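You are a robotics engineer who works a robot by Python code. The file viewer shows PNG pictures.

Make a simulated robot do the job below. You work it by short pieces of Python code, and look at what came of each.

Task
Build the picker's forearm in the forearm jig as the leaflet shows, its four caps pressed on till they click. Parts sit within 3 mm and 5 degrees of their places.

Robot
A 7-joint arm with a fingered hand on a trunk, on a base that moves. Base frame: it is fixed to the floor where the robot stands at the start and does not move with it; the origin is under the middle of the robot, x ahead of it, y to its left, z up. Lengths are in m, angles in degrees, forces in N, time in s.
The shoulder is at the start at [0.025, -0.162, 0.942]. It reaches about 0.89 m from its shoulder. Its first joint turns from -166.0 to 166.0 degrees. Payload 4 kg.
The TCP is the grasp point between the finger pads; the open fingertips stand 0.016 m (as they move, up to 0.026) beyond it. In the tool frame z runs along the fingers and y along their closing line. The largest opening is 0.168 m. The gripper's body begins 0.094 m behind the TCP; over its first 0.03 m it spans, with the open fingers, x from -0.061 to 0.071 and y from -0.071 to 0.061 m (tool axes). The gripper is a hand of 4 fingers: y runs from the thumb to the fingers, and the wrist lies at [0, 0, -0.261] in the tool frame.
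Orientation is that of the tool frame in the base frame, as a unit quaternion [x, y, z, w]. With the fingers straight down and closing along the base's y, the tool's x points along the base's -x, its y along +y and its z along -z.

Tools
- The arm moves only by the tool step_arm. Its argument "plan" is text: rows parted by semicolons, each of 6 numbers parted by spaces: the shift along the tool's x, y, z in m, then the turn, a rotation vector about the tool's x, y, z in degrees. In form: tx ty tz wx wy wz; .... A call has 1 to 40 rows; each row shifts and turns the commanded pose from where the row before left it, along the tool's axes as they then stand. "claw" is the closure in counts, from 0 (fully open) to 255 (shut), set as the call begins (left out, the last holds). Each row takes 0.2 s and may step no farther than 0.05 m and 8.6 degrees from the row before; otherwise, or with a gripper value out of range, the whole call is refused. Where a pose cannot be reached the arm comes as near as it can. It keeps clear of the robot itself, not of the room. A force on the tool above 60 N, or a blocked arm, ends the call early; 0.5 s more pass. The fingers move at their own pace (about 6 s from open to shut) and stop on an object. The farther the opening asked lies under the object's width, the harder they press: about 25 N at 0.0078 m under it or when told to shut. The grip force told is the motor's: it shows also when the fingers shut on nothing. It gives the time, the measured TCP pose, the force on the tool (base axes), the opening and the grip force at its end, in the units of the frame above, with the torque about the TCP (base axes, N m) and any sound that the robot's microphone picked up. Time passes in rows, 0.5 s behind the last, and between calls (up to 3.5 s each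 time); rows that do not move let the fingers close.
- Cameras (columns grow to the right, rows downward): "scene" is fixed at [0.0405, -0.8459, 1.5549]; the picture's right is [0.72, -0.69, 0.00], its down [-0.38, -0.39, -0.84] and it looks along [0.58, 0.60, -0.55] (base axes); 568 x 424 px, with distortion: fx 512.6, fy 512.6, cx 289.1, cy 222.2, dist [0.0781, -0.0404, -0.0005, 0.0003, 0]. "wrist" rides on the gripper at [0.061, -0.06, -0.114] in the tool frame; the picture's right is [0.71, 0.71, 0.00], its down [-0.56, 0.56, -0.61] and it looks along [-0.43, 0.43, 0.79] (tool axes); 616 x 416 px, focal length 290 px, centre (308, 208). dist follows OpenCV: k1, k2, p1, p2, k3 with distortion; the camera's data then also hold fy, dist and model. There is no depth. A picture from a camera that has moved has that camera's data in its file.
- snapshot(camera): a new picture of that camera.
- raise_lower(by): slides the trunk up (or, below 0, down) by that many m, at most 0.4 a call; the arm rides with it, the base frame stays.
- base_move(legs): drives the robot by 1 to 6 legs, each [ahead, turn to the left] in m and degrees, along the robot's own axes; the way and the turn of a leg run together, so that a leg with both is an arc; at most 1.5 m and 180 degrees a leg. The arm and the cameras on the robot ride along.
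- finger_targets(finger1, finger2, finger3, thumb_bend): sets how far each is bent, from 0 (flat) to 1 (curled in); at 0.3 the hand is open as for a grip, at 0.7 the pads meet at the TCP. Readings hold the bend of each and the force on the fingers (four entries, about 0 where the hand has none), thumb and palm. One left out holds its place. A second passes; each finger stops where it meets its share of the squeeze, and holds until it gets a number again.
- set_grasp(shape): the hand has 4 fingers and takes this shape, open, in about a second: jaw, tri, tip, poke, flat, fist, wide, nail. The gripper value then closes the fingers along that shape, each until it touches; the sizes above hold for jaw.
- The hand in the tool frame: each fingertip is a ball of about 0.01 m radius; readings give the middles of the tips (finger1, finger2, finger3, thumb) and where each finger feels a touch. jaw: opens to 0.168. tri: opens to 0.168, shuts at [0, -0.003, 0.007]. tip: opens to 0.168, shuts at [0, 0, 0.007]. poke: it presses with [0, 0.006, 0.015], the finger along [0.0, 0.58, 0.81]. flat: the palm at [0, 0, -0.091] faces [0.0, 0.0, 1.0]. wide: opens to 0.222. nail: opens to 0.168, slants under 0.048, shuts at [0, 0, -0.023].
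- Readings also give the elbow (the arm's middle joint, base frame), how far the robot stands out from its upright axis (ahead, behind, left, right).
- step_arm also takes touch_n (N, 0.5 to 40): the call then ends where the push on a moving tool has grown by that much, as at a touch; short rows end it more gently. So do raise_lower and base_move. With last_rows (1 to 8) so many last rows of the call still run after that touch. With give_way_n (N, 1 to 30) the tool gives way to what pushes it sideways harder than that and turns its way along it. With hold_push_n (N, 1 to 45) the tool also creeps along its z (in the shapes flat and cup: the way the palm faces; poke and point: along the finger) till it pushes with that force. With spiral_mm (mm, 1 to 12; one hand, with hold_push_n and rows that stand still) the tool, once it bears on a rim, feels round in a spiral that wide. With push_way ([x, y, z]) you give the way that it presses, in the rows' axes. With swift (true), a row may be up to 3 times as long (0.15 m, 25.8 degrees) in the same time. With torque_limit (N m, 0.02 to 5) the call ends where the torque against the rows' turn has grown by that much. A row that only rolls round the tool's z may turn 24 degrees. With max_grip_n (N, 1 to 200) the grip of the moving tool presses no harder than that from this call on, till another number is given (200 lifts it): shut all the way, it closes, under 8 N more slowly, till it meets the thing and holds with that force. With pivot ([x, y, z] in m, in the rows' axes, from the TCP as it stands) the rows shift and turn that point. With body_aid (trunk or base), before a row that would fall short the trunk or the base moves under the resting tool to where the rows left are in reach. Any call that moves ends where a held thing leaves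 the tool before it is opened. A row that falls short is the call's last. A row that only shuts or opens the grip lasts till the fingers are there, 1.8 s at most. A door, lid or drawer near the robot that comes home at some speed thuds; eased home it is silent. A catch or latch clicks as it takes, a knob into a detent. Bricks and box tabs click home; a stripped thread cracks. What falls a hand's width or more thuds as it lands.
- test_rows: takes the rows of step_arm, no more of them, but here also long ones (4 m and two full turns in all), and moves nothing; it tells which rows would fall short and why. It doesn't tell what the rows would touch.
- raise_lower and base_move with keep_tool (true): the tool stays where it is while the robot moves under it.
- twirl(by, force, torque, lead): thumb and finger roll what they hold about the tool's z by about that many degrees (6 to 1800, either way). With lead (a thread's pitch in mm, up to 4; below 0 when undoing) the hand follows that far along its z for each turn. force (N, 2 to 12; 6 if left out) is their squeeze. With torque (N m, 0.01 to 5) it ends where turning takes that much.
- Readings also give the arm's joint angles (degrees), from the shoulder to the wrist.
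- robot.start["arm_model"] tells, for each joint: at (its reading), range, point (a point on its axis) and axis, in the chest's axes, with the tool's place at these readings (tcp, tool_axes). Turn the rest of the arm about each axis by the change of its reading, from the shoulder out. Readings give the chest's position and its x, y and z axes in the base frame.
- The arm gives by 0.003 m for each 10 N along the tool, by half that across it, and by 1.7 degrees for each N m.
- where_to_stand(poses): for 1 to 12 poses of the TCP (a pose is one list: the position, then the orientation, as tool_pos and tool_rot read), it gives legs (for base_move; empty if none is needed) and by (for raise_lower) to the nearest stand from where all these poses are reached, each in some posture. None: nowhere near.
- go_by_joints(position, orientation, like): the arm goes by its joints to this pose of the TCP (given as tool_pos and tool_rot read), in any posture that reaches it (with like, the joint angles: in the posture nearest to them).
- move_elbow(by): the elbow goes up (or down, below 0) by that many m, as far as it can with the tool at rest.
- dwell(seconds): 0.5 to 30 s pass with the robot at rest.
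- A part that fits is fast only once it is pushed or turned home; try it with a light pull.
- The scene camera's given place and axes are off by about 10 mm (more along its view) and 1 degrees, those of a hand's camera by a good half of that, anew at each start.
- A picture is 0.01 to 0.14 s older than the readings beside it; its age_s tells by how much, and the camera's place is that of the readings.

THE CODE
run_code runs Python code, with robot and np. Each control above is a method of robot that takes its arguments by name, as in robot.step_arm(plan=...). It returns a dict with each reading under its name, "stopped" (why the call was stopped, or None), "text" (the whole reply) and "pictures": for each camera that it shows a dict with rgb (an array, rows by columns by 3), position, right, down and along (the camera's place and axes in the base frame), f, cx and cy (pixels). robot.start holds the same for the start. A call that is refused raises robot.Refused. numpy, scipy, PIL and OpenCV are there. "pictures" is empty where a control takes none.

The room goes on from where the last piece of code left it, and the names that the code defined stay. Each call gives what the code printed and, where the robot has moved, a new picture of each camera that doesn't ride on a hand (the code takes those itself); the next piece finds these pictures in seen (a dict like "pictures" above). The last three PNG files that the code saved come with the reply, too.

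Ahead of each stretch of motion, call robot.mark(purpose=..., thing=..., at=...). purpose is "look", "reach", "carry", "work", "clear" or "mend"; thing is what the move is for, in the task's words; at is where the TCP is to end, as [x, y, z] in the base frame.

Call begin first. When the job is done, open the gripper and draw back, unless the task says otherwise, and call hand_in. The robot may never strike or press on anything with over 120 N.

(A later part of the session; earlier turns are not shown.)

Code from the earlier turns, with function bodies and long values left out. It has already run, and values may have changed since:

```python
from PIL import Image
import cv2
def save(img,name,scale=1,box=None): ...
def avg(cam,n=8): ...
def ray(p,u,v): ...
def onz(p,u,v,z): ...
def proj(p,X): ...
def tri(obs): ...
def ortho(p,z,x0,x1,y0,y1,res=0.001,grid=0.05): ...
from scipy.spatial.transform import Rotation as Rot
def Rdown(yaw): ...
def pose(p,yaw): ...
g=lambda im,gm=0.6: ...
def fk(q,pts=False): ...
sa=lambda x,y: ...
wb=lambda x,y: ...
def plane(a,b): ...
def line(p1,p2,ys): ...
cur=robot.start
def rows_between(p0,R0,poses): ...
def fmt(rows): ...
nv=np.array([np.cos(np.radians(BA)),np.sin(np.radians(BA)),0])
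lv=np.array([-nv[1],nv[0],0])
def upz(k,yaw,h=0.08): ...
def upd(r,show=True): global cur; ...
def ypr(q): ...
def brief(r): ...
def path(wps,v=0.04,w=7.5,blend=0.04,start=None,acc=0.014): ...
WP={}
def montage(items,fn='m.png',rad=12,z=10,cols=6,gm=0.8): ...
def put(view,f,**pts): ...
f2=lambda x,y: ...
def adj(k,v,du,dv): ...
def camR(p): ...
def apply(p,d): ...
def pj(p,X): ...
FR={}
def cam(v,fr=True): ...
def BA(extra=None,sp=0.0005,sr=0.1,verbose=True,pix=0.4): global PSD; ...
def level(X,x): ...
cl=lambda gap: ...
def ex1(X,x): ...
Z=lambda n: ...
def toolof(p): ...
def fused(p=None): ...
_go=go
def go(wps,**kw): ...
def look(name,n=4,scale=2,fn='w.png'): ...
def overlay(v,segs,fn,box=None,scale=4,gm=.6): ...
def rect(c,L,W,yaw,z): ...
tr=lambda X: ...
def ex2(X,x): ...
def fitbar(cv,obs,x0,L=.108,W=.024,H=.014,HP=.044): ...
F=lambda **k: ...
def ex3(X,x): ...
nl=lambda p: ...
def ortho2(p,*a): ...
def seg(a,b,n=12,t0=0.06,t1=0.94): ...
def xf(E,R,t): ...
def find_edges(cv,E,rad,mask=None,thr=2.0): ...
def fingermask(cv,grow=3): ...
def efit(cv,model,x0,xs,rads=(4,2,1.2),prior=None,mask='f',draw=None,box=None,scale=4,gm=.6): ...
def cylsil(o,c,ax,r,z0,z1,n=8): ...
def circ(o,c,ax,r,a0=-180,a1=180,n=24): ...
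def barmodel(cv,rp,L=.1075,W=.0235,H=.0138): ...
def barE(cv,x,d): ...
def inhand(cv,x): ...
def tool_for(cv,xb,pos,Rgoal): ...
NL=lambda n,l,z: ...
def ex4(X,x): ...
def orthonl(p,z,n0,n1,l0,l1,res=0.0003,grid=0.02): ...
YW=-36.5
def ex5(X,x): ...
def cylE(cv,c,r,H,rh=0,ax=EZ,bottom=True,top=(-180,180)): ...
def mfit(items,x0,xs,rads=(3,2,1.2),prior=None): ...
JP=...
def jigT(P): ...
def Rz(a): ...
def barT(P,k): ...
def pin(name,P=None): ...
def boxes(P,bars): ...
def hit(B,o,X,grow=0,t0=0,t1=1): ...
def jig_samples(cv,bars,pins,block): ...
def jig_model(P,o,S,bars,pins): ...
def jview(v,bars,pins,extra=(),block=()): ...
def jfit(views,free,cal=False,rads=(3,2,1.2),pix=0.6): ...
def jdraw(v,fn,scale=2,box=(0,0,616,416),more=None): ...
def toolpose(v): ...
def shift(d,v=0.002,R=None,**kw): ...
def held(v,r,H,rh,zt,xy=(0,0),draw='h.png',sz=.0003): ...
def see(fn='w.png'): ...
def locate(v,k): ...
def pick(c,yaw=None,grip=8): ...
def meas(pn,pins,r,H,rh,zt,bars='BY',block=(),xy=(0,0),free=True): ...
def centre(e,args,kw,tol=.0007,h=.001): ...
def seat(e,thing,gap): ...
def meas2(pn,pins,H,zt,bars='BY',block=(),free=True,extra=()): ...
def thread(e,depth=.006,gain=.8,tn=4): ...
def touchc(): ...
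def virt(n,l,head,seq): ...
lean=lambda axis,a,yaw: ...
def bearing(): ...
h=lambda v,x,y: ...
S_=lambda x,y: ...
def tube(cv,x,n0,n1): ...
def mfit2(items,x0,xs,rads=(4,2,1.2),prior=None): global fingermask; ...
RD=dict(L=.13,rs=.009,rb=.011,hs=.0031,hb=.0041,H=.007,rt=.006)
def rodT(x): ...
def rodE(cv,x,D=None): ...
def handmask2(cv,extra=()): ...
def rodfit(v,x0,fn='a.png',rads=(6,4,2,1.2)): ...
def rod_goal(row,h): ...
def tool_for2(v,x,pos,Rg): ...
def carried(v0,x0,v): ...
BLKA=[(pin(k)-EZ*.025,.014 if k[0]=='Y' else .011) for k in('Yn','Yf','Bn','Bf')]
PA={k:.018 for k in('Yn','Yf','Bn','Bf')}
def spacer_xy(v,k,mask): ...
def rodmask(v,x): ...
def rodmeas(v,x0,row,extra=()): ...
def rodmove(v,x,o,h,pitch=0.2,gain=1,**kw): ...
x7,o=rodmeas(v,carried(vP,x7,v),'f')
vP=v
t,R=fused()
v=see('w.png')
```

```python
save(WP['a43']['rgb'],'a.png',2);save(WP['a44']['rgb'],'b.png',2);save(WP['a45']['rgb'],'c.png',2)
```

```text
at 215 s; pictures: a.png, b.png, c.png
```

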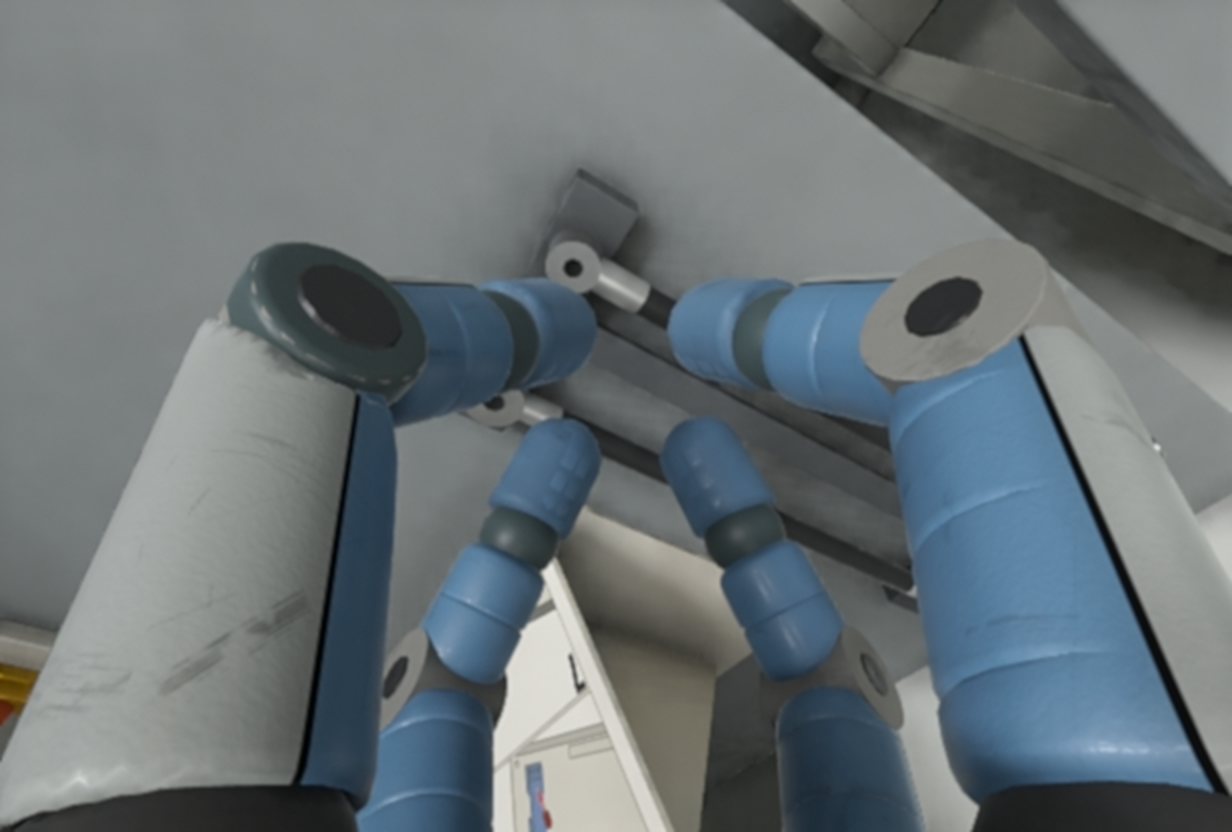

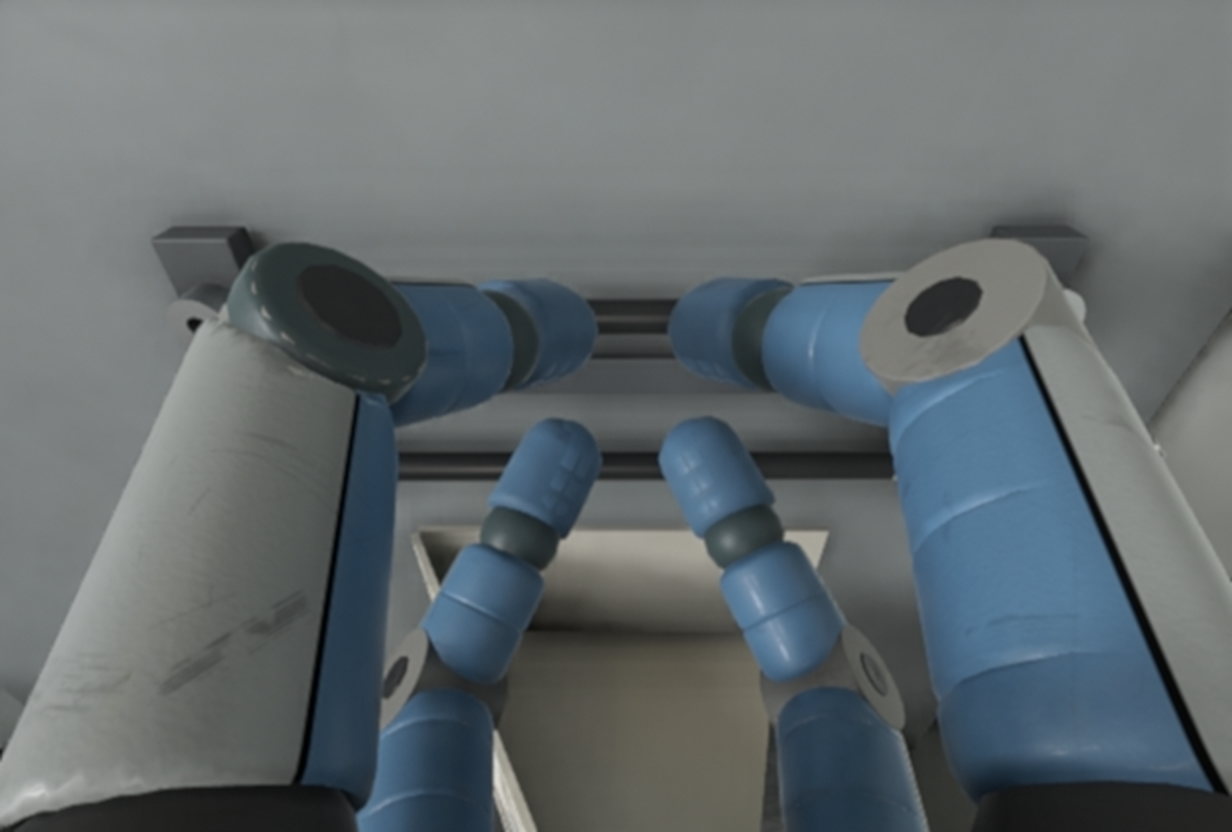

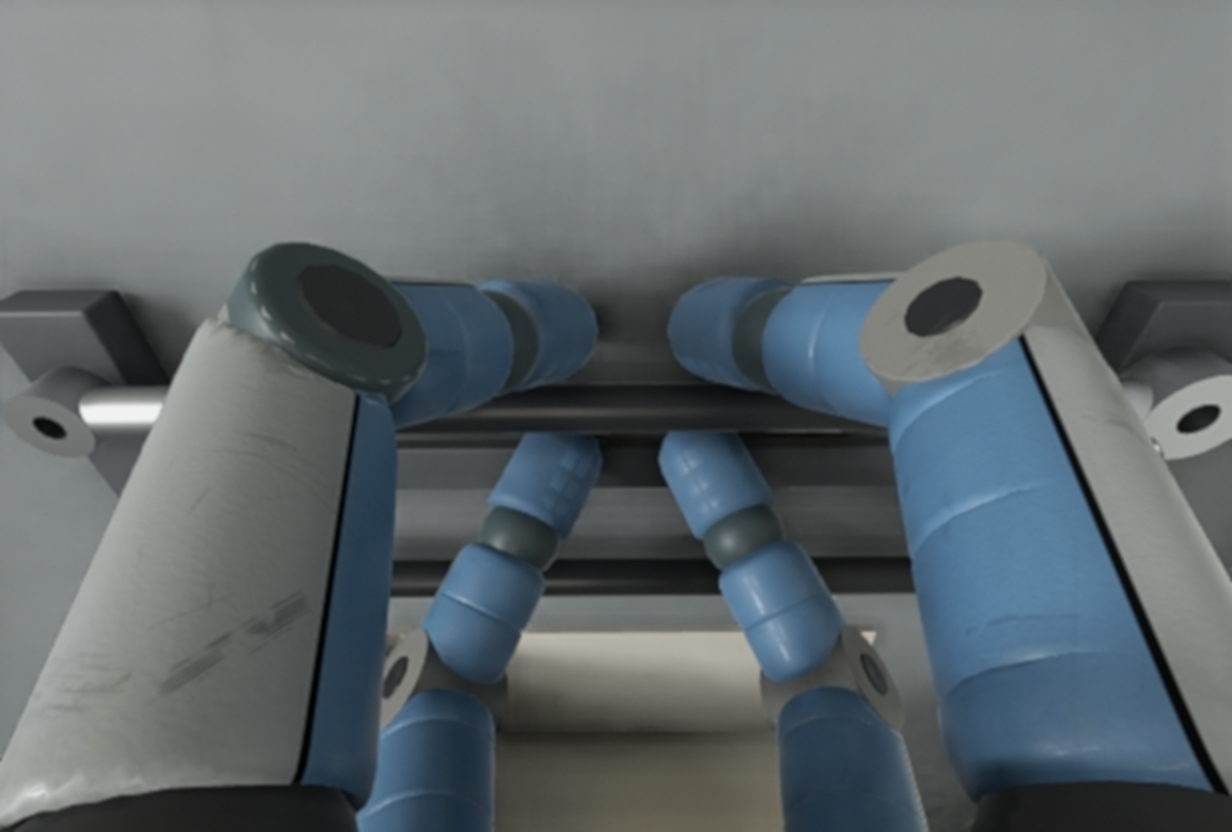

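```python
for vv,pts in (('a44',[(412,532,.85),(828,532,.852)]),('a45',[(878,630,.852)]),('a43',[(584,508,.852)])):
    for u,w,z in pts: print(vv,nl(onz(cam(vv),u/2,w/2,z)))
# leaflet edge: intersect rays with panel plane
def onpanel(p,u,w):
    o,r=ray(p,u,w);a=NL(.658,0,.85);b=NL(.805,0,1.115);N=np.cross(b-a,lv);return o+r*((a-o)@N)/(r@N)
print(nl(onpanel(cam('a43'),553/2,562/2)),nl(onpanel(cam('a43'),695/2,825/2)))
# finger joint disc in the tool frame
cv=cam('a44');t,R=toolpose('a44')
for (u,w),ax,val in(((365,328),0,.012),((942,308),1,-.012)):
    o,r=ray(cv,u/2,w/2);o=R.inv().apply(o-t);r=R.inv().apply(r);print(o+r*(val-o[ax])/r[ax])
for (u,w),ax,val in(((345,308),0,.012),((232,290),0,.012),((1048,275),1,-.012),((1085,320),1,.012)):
    o,r=ray(cv,u/2,w/2);o=R.inv().apply(o-t);r=R.inv().apply(r);print(o+r*(val-o[ax])/r[ax])
im=avg('scene',8);im=im['rgb'] if isinstance(im,dict) else im
t,R=toolpose(v);S=cam('S');sc=6;box=(170,90,300,280)
I=np.array(Image.fromarray(g(im.astype(np.uint8),.6)).crop(box).resize(((box[2]-box[0])*sc,(box[3]-box[1])*sc),Image.LANCZOS))
for z,r in((-.094,.05),(-.12,.05),(-.145,.045),(-.18,.04),(-.22,.04),(-.261,.05)):
    a=np.linspace(0,2*np.pi,60);P=t+R.apply(np.c_[r*np.cos(a),r*np.sin(a),a*0+z]);uv=(pj(S,P)+.5-box[:2])*sc
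    for q in uv: cv2.circle(I,tuple(int(k) for k in q),1,(255,0,0),-1)
save(I,'a.png')
```

```text
a44 [0.6553 0.1853 0.85  ]
a44 [0.8498 0.187  0.852 ]
a45 [0.8506 0.1872 0.852 ]
a43 [0.692  0.1897 0.852 ]
[0.6794 0.1868 0.8886] [0.7331 0.2033 0.9854]
[ 0.012  -0.0565 -0.0445]
[ 0.0593 -0.012  -0.044 ]
[ 0.012  -0.0594 -0.0435]
[ 0.012  -0.068  -0.0514]
[ 0.0679 -0.012  -0.049 ]
[ 0.0727  0.012  -0.0334]
at 215 s; pictures: a.png
```

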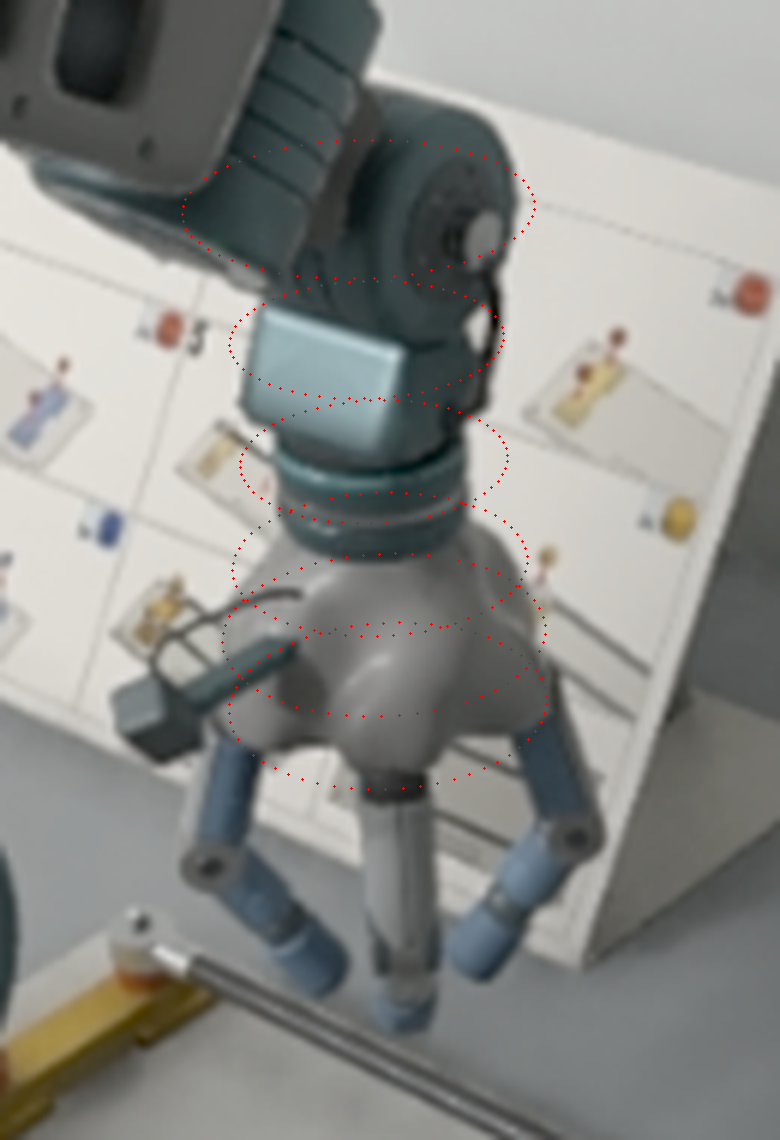

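```python
print(nl(onz(cam('a43'),497/2,403/2,.874)))
for vv,pts in (('a44',[(410,466),(630,465),(880,464)]),('a45',[(400,577),(630,576),(900,575)])):
    print([nl(onz(cam(vv),u/2,w/2,.868)) for u,w in pts])
LN=8
RP=lean(nv,-LN,-126.5)
def RY(dy): return Rot.from_euler('z',dy,degrees=True)*RP
up=RP.apply([0,0,-1.]);G=NL(.750,.2445,.868)+up*.005;print(nl(up),nl(G))
W1=[(NL(.52,.06,.955),Rdown(-70)),(NL(.60,.28,.95),lean(nv,-LN*.7,-110)),(NL(.735,.268,.93),RP),(G+up*.03,RP)]
r1=path(W1,.04,7.5,.04,fused(),.014)
r2=path([(G,RP)],.04,7.5,.04,(G+up*.03,RP),.05)
W3=[(G+up*.05+lv*.004,RP),(NL(.60,.265,.95),RY(-5)),(NL(.50,.17,.95),RY(-35)),(NL(.455,-.02,.95),RY(-75)),(NL(.449,-.22,.945),RY(-90)),(NL(.449,-.255,.928),RY(-90))]
r3=path(W3,.04,7.5,.04,(G,RP),.014)
print(len(r1),len(r2),len(r3))
def longrows(wps,start):
    t,R=start;rows=[]
    for p,Q in wps:
        rows.append([*R.inv().apply(np.array(p)-t),*(R.inv()*Q).as_rotvec(degrees=True)]);t,R=np.array(p),Q
    return rows
print(robot.test_rows(plan=fmt(longrows(W1+[(G,RP)]+W3+[(NL(.449,-.255,.895),RY(-90))],fused())))['text'])
```

```text
[0.6237 0.2445 0.874 ]
[array([0.6723, 0.2442, 0.868 ]), array([0.7565, 0.2444, 0.868 ]), array([0.8521, 0.2447, 0.868 ])]
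[array([0.6851, 0.2441, 0.868 ]), array([0.7548, 0.2437, 0.868 ]), array([0.8365, 0.2431, 0.868 ])]
[-0.      0.1392  0.9903] [0.75   0.2452 0.873 ]
20 1 23
every row is in reach
fingertips at the last pose, as now bent (base frame): [[0.5, -0.202, 0.885], [0.466, -0.207, 0.89], [0.461, -0.172, 0.891], [0.495, -0.167, 0.885]]
at 215 s; pictures: scene
```

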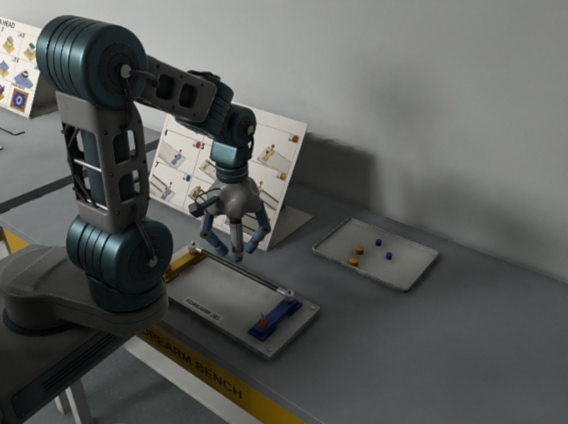

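```python
G=NL(.7515,.2443,.868)+up*.005
robot.mark(purpose='reach',thing='second rod',at=list(G))
go([(NL(.52,.06,.955),Rdown(-70)),(NL(.60,.28,.95),lean(nv,-LN*.7,-110)),(NL(.715,.272,.93),RP),(G+up*.028+lv*.003,RP)],acc=.011)
v=see('w.png');print(nl(toolpose(v)[0]),cur['joint angles'])
```

```text
t 219.7 pos [0.708, 0.3571, 0.9004] ypr [-127.    -5.9    5.2] F [1.0, -0.7, 0.0] M [-0.06, 0.0, 0.03] gap 0.0317 grip 0.1 stop None {"joints allow a turn about the tool's z of": [160.0, -240.0]}
[0.7527 0.2493 0.9011] [-6.1, -39.0, 56.7, 52.5, 21.2, 75.9, 73.0]
at 220 s; pictures: scene, w.png
```

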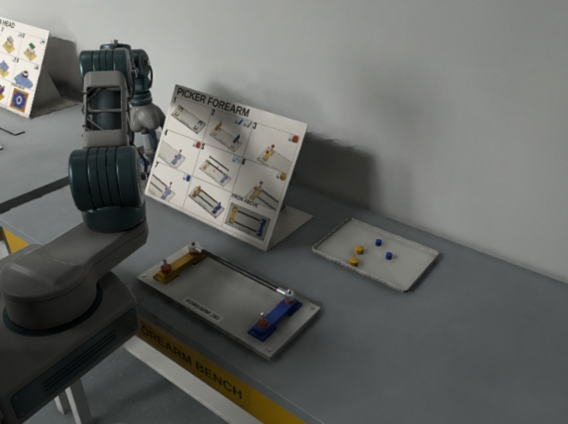

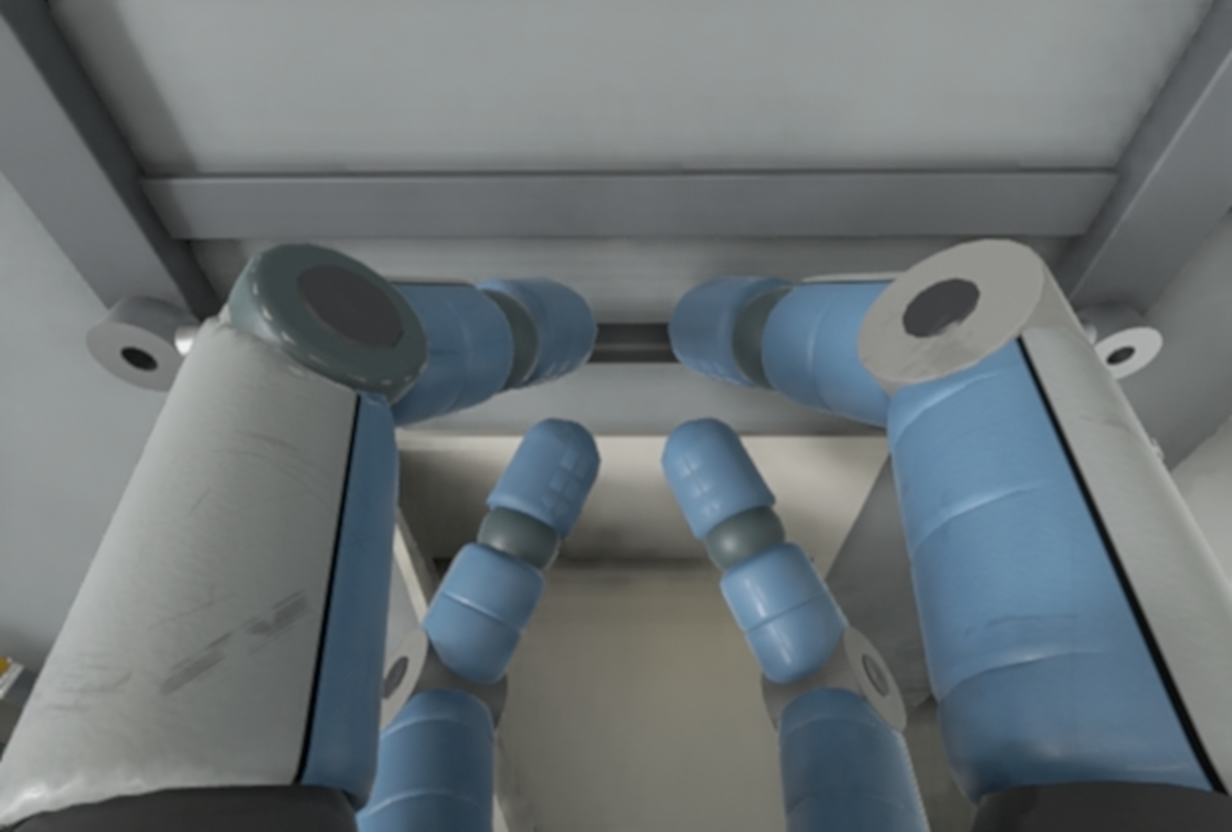

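```python
x=rodfit(v,np.r_[NL(.7537,.2443,.868),188.5,0,0])
print(nl(onz(cam(v),138/2,358/2,.874)),nl(onz(cam(v),1122/2,354/2,.874)),nl(onz(cam(v),630/2,343/2,.868)),nl(onz(cam(v),630/2,237/2,.855)),nl(onz(cam(v),630/2,176/2,.855)))
```

```text
a54 [0.7511 0.2442 0.8674] [188.7441   0.3336  -0.4002] 117 122 0.19 in hand [-1.2733 -0.5955 34.1027]
[0.6225 0.2448 0.874 ] [0.8818 0.2449 0.874 ] [0.7532 0.2444 0.868 ] [0.7531 0.2686 0.855 ] [0.753  0.2844 0.855 ]
at 220 s; pictures: a.png
```

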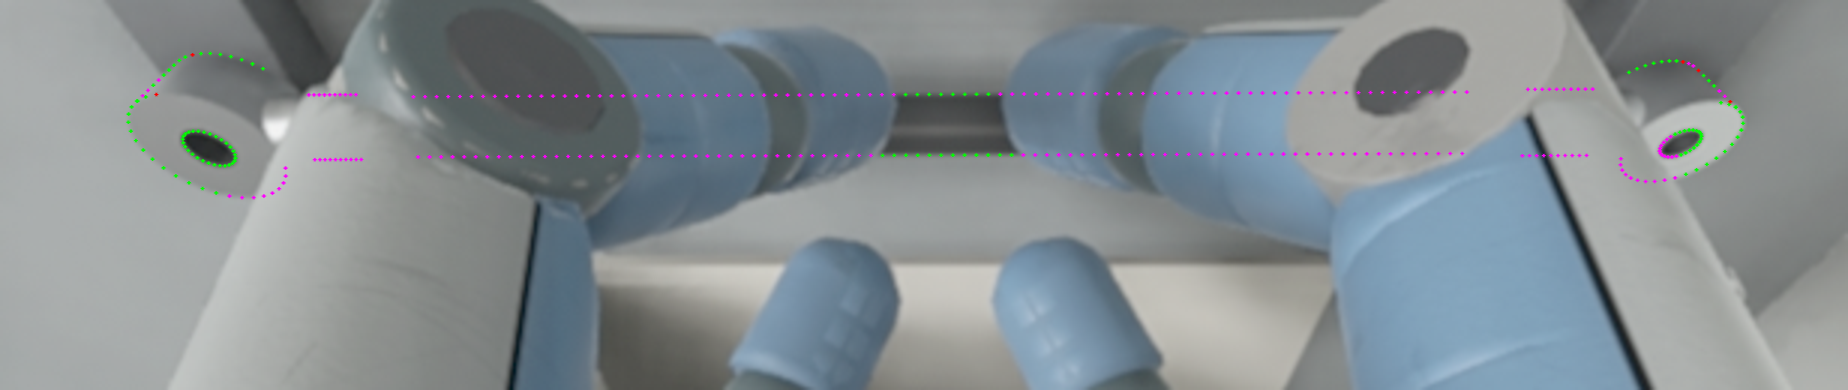

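```python
t,R=toolpose(v);G=x[:3]-nv*.0015+up*.0055
RP=lean(nv,-LN,-126.4)
_go([(G+up*.014,RP),(G,RP)],start=(t,R),v=.004,blend=.004,touch_n=2.5,test=False)
v0,x0=v,x;v=see('w.png');x=rodfit(v,x0);print(cur['finger forces'])
```

```text
t 221.8 pos [0.705, 0.3529, 0.8725] ypr [-126.8   -5.4    5.7] F [0.3, 0.8, 0.0] M [0.0, 0.01, 0.03] gap 0.0317 grip 0.0 stop None {"joints allow a turn about the tool's z of": [160.0, -250.0]}
a55 [0.7512 0.2437 0.8668] [188.6546   0.2326  -0.2644] 128 152 0.25 in hand [1.9615 2.0505 6.245 ]
[0.1, 0.0, 0.1, 0.0, 0.0, 0.1]
at 222 s; pictures: scene, w.png, a.png
```

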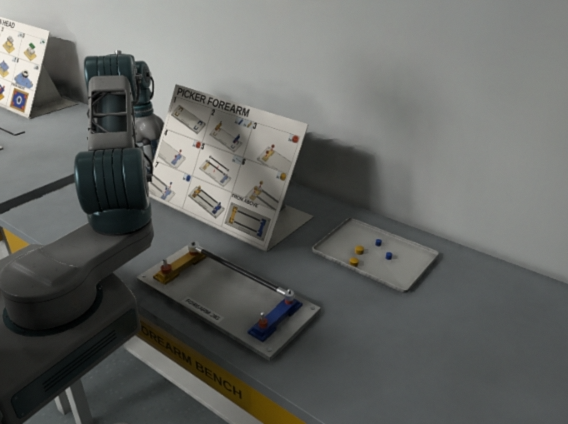

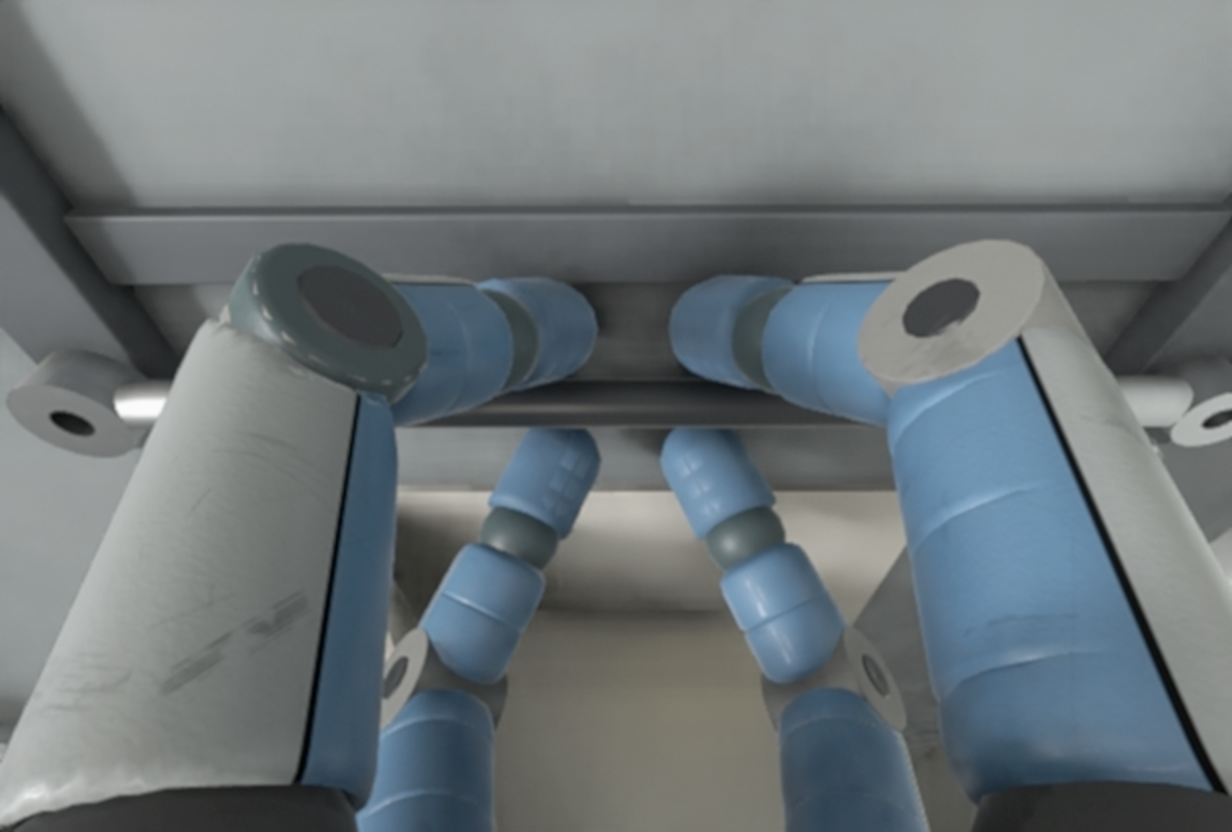

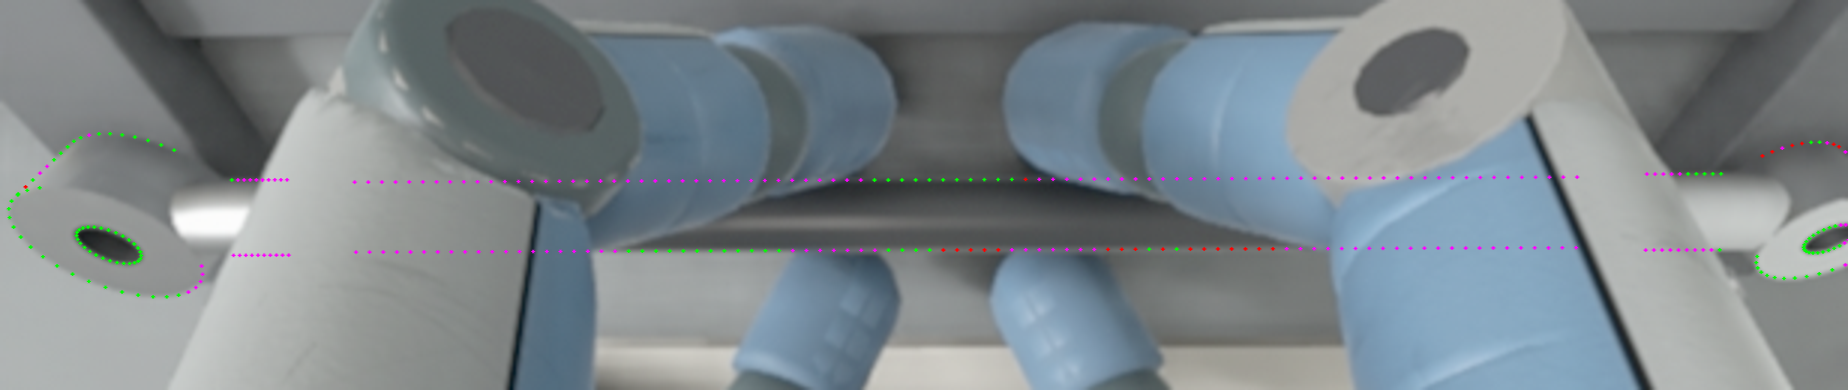

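```python
upd(robot.step_arm(plan=Z(2),claw=255,max_grip_n=12));print(cur['finger forces'],cur['fingertips'])
v0,x0=v,x;v=see('w.png');x=rodfit(v,x0)
```

```text
t 223.0 pos [0.7052, 0.3532, 0.872] ypr [-126.7   -5.4    5.7] F [-0.8, -0.7, -0.8] M [-0.01, -0.03, -0.02] gap 0.0206 grip 12.3 stop None {'mean force': [0.09, 0.06, 0.09], 'touch': [[0.0119, 0.0048, 0.0039], [0.0048, 0.0124, 0.0042], [-0.0126, -0.0047, 0.0033], [-0.0052, -0.0121, 0.0044]], "joints allow a turn about the tool's z of": [160.0, -250.0]}
[9.6, 9.6, 9.1, 0.0, 9.6, 0.0] [[0.0169, -0.0003, 0.0063], [0.0004, 0.0179, 0.0056], [-0.0179, 0.0, 0.006], [-0.0006, -0.0174, 0.0051]]
a56 [0.7501 0.2423 0.8672] [188.2196   0.0637  -0.7263] 110 126 0.29 in hand [-0.4116  2.5006  5.8553]
at 223 s; pictures: scene, w.png, a.png
```

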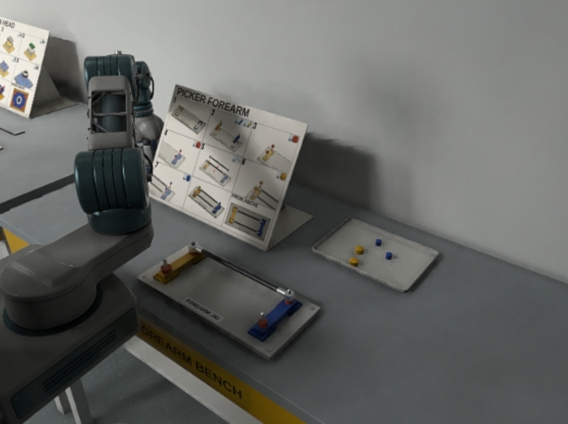

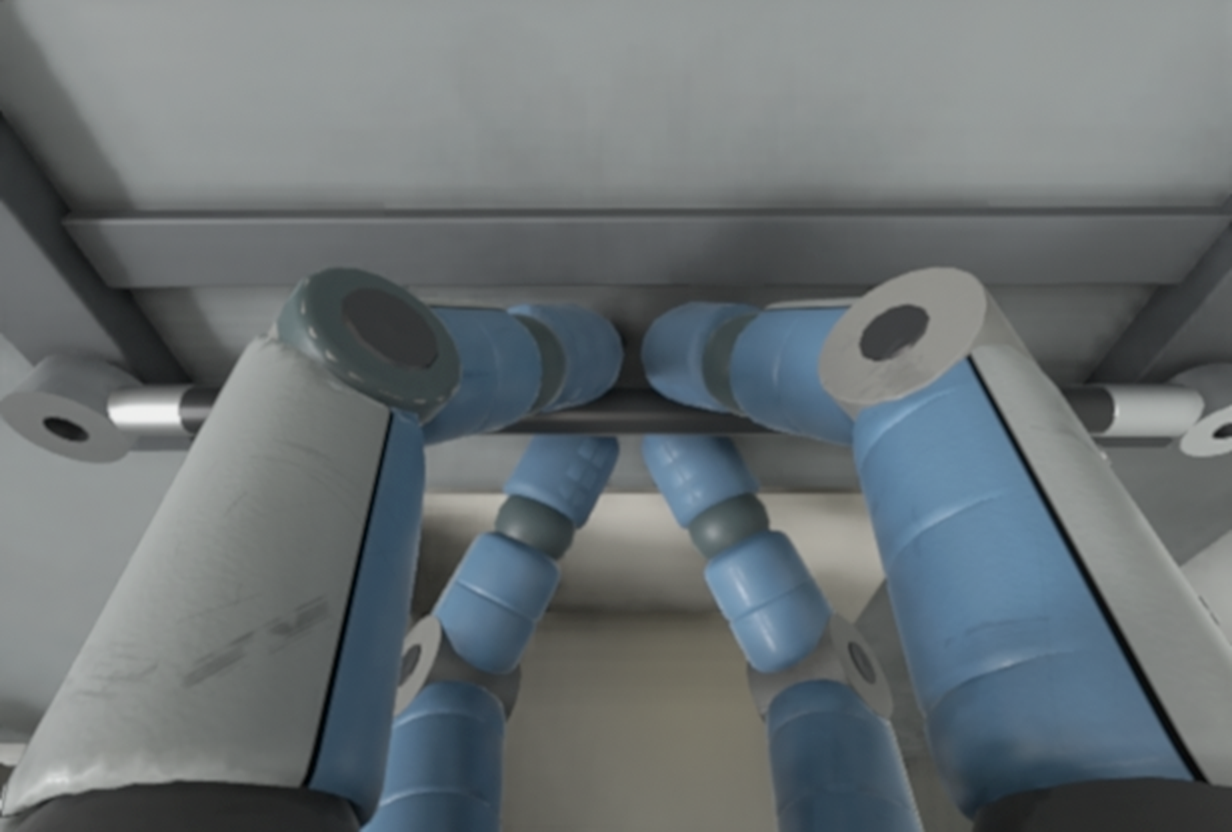

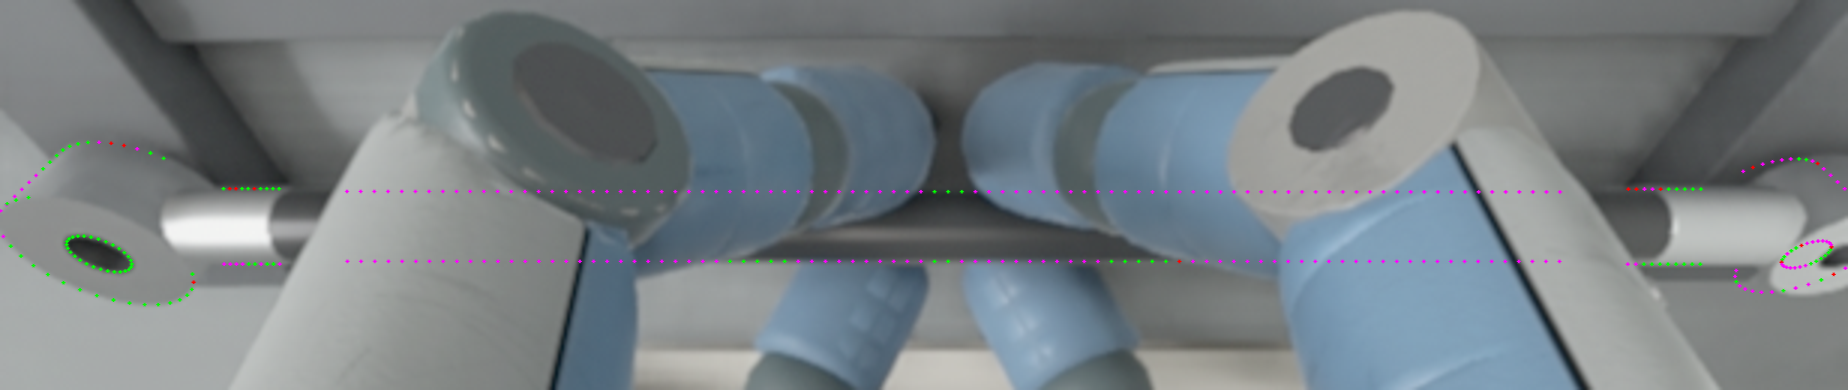

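```python
t,R=toolpose(v);x=rodfit(v,np.r_[t+R.apply([.0019,.0021,.004]),188.4,0.2,-.3],rads=(3,2,1.2))
vH,xH=v,x.copy()
pos,Rg,Lp=rod_goal('n',.010);print(nl(pos),Rg.as_euler('ZYX',degrees=True),Lp)
tg,Rt=tool_for2(v,x,pos,Rg);print(nl(tg),(Rt*R.inv()).as_rotvec(degrees=True))
W3=[(t+up*.06+lv*.006,RP),(NL(.60,.268,.95),RY(-5)),(NL(.50,.17,.955),RY(-35)),(NL(.455,-.0,.955),RY(-75)),(NL(.449,-.215,.945),Rt),(tg,Rt)]
rows=path(W3,.035,7.5,.04,(t,R),.008);print(len(rows))
tt,RR=t.copy(),R;Rb,tb=rodT(x);P=R.inv().apply(tb+Rb.apply(np.c_[np.linspace(-.14,.143,30),np.zeros(30),np.zeros(30)])-t)
Q=np.array([NL(.658+.147*a,l,.85+.265*a) for a in np.linspace(0,1,60) for l in np.linspace(-.235,.19,80)])
for r in rows:
    tt=tt+RR.apply(r[:3]);RR=RR*Rot.from_rotvec(r[3:],degrees=True);X=tt+RR.apply(P)
    print(nl(tt),round(np.linalg.norm(X[:,None]-Q[None],axis=2).min(),3),round(min(np.linalg.norm(X-pin(k),axis=1).min() for k in('Yn','Yf','Bn','Bf')),3))
```

```text
a56 [0.7508 0.2444 0.8692] [188.9286   0.728   -0.6082] 120 136 0.24 in hand [1.3781 1.7031 3.5821]
[ 0.4491 -0.2579  0.9237] [98.2342  0.      0.    ] 0.2614765406905626
[ 0.4499 -0.2558  0.9272] [ -0.0636   1.0535 -90.696 ]
27
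[0.7486 0.247  0.8802] 0.056 0.383
[0.7486 0.2506 0.8953] 0.059 0.385
[0.7466 0.2557 0.9161] 0.065 0.389
[0.7309 0.2601 0.9326] 0.07 0.393
[0.699  0.2623 0.9381] 0.071 0.394
[0.6654 0.2643 0.9421] 0.072 0.398
[0.632  0.2659 0.9461] 0.07 0.4
[0.6014 0.2599 0.9493] 0.059 0.394
[0.5747 0.2431 0.9513] 0.022 0.374
[0.5505 0.2195 0.9525] 0.026 0.337
[0.5264 0.1958 0.9537] 0.054 0.291
[0.5062 0.1704 0.9546] 0.08 0.242
[0.4928 0.1419 0.955 ] 0.101 0.194
[0.4844 0.1112 0.955 ] 0.12 0.148
[0.4763 0.0804 0.955 ] 0.139 0.105
[0.4681 0.0495 0.955 ] 0.16 0.068
[0.4605 0.0185 0.9549] 0.181 0.052
[ 0.4556 -0.0136  0.9542] 0.196 0.055
[ 0.4537 -0.047   0.9528] 0.202 0.047
[ 0.4527 -0.0808  0.9512] 0.207 0.041
[ 0.4518 -0.1146  0.9497] 0.214 0.039
[ 0.4509 -0.1484  0.9481] 0.222 0.037
[ 0.4499 -0.1822  0.9465] 0.227 0.035
[ 0.4493 -0.2127  0.9435] 0.228 0.032
[ 0.4494 -0.2345  0.9365] 0.225 0.025
[ 0.4498 -0.2487  0.9303] 0.222 0.019
[ 0.4499 -0.2558  0.9272] 0.221 0.016
at 223 s; pictures: a.png
```

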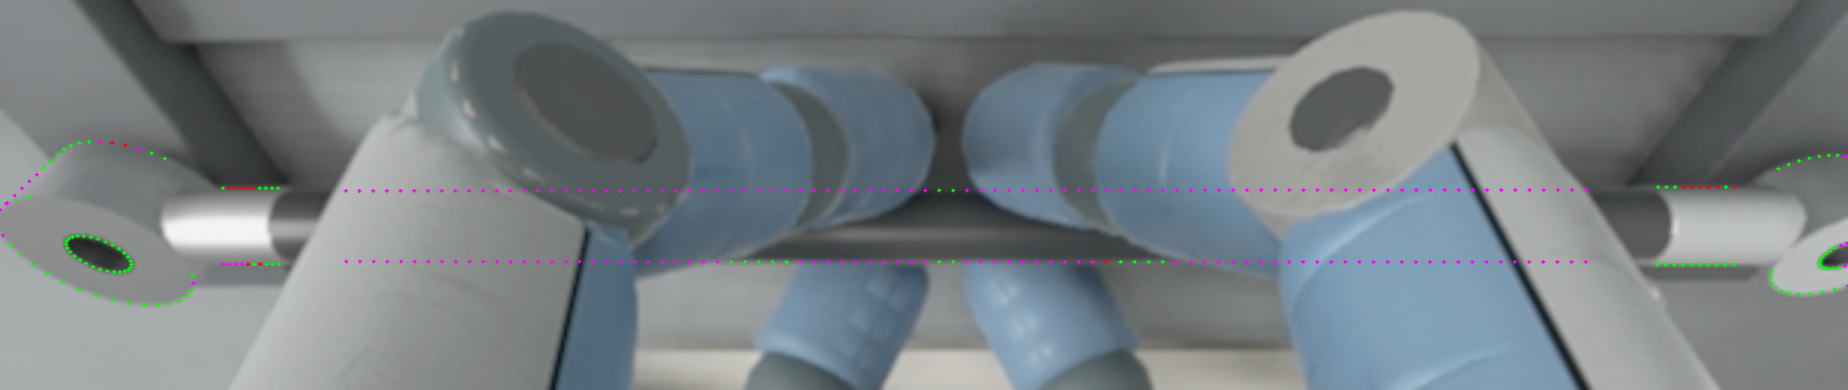

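```python
W3=[(t+up*.06+lv*.006,RP),(NL(.565,.268,.95),RY(-2)),(NL(.48,.18,.955),RY(-30)),(NL(.452,.0,.955),RY(-72)),(NL(.449,-.215,.947),Rt),(tg,Rt)]
rows=path(W3,.035,7.5,.04,(t,R),.008);tt,RR=t.copy(),R;m=[]
for r in rows:
    tt=tt+RR.apply(r[:3]);RR=RR*Rot.from_rotvec(r[3:],degrees=True);X=tt+RR.apply(P);m.append(np.linalg.norm(X[:,None]-Q[None],axis=2).min())
print(len(rows),min(m));assert min(m)>.045
robot.mark(purpose='carry',thing='second rod',at=[tg[0],tg[1],.897])
_go(W3,start=(t,R),v=.035,acc=.008)
v=see('w.png');print(cur['joint angles'],cur['finger forces']);x=rodfit(v,carried(vH,xH,v),rads=(3,2,1.2))
```

```text
28 0.04104719140479331
Traceback (most recent call last):
  File "code104", line 5, in <module>
    print(len(rows),min(m));assert min(m)>.045
                                   ^^^^^^^^^^^
AssertionError
at 223 s; pictures: none, as the robot has not moved
```

```python
robot.mark(purpose='carry',thing='second rod',at=[tg[0],tg[1],.897])
_go(W3,start=(t,R),v=.035,acc=.008)
v=see('w.png');print(cur['joint angles'],cur['finger forces']);x=rodfit(v,carried(vH,xH,v),rads=(3,2,1.2))
```

```text
t 229.1 pos [0.4845, -0.1873, 0.9262] ypr [143.   -6.4   5.5] F [-1.3, -0.6, -0.8] M [0.01, 0.0, -0.01] gap 0.0206 grip 11.9 stop None {'touch': [[0.0116, 0.0037, 0.0033], [0.0048, 0.0129, 0.0042], [-0.0131, -0.005, 0.0041], [-0.0052, -0.0128, 0.0039]], "joints allow a turn about the tool's z of": [30.0, -310.0]}
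[100.6, -99.7, 5.4, 129.9, -1.6, 53.2, 138.6] [10.3, 9.7, 10.0, 0.0, 9.2, 0.0]
a57 [ 0.4514 -0.2592  0.9225] [98.2159  0.0656  0.878 ] 133 140 0.26 in hand [1.8915 2.0641 3.4267]
at 229 s; pictures: scene, w.png, a.png
```

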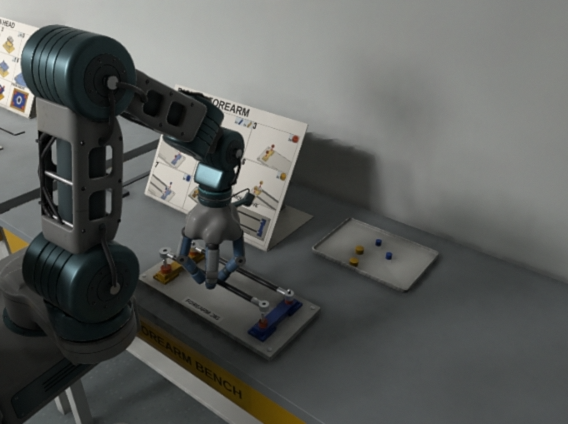

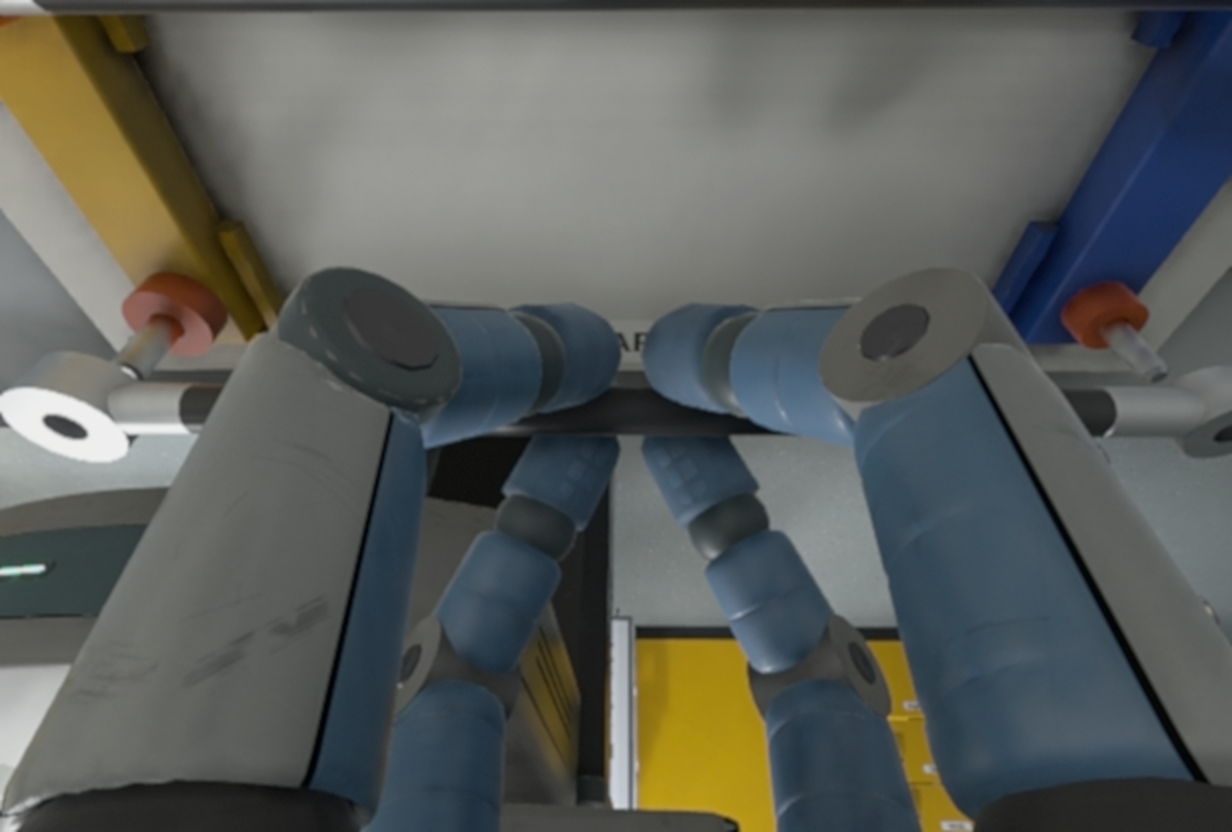

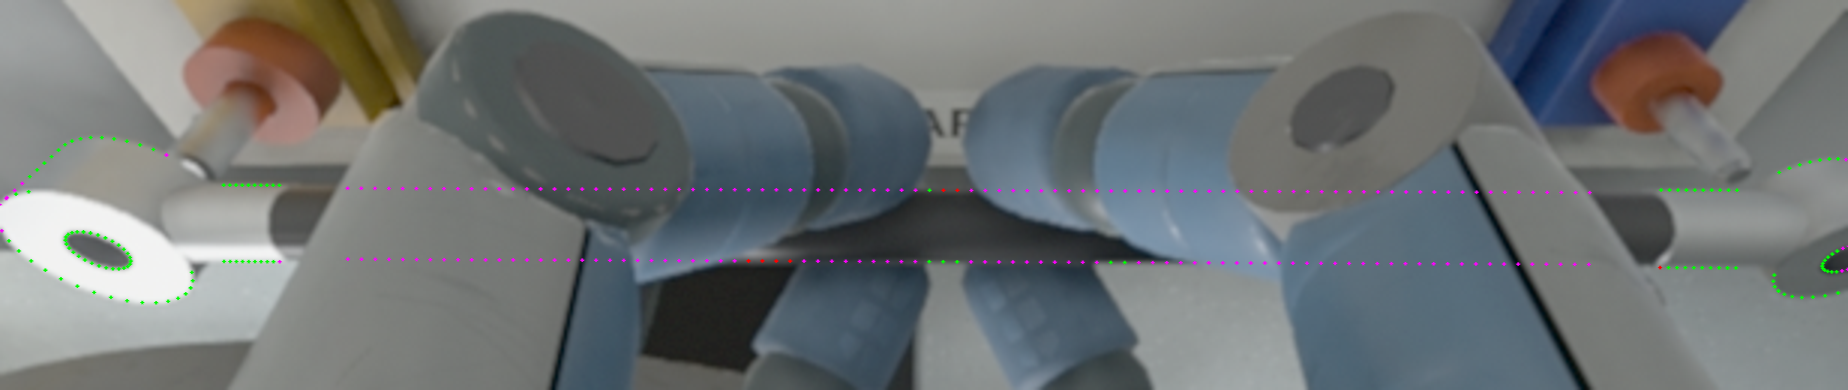

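```python
print(PA,BLKA); print(JP)
x,o=rodmeas(v,x,'n',extra=[[[0,0],[616,0],[616,10],[0,14]]])
print({k:JP[k] for k in ['Bn','Bl','By','Yn','Yl','Yy']},FR.get(v))
print(nl(onz(cam(v),128.5/2-.25,371/2-.25,.9078)),nl(onz(cam(v),1158/2-.25,375.5/2-.25,.9078)),nl(pin('Yn')),nl(pin('Bn')))
```

```text
{'Yn': 0.018, 'Yf': 0.018, 'Bn': 0.018, 'Bf': 0.018} [(array([ 0.4639, -0.0601,  0.8829]), 0.014), (array([ 0.5428, -0.048 ,  0.8829]), 0.014), (array([ 0.5019, -0.3167,  0.8827]), 0.011), (array([ 0.581 , -0.306 ,  0.8827]), 0.011)]
{'n': np.float64(0.48894380964243367), 'l': np.float64(-0.25738285106201864), 'yaw': np.float64(8.361372260703684), 'z': np.float64(0.8617848733293036), 'PL': np.float64(0.35897550757773417), 'PW': np.float64(0.15851699361510302), 'sp': np.float64(0.13003703982031425), 'uo': np.float64(0.018208881672079864), 'ui': np.float64(0.012984407773999129), 'ul': np.float64(0.060998467458915594), 'ue': np.float64(0.02249536849640658), 'uh': np.float64(0.006814534765277384), 'Bn': np.float64(-0.0001976648197994295), 'Bl': np.float64(-0.000881411123705191), 'By': np.float64(0.6573802391591507), 'Yn': np.float64(0.00038430786217291267), 'Yl': np.float64(-0.0002248430560373976), 'Yy': np.float64(-0.41271045786803945), 'BL': np.float64(0.10987306952076414), 'BW': np.float64(0.022989680316365977), 'BH': np.float64(0.01575267178796697), 'YH': np.float64(0.01597495832571249), 'BP': np.float64(0.045926318553173154), 'YP': np.float64(0.04609740849639653), 'rB': np.float64(0.002773295462698811), 'rY': np.float64(0.003817901897765127), 'ps': np.float64(0.03990047344495341)}
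a57 [ 0.4514 -0.2592  0.9225] [98.2159  0.0656  0.8778] 133 140 0.26 in hand [1.8916 2.0642 3.4267]
a57 [ 0.4514 -0.2592  0.9225] [98.2159  0.0656  0.8778] 133 140 0.26 in hand [1.8916 2.0642 3.4267]
a57 116 99 [-0.18 -0.13 -0.74  0.03 -0.03 -0.05]
Bn by spacer [-2.741   0.3891 -9.1847] (54, 71) by bar [-2.7254  0.3982 -9.2584]
Yn by spacer [-2.8833  1.0701 -9.1656] (68, 73) by bar [-2.7398  1.0123 -9.0682]
{'Bn': np.float64(-0.0001080179165889339), 'Bl': np.float64(-0.0010898387206408195), 'By': np.float64(0.19231029716735573), 'Yn': np.float64(0.00047164196760874944), 'Yl': np.float64(-0.0007436735410104936), 'Yy': np.float64(-0.08501545167613692)} [-0.0002 -0.0001 -0.0007  0.0004 -0.0006 -0.001 ]
[ 0.4506 -0.1296  0.9078] [ 0.449  -0.3877  0.9078] [ 0.4498 -0.1279  0.9079] [ 0.4486 -0.3885  0.9077]
at 229 s; pictures: a.png, w.png
```

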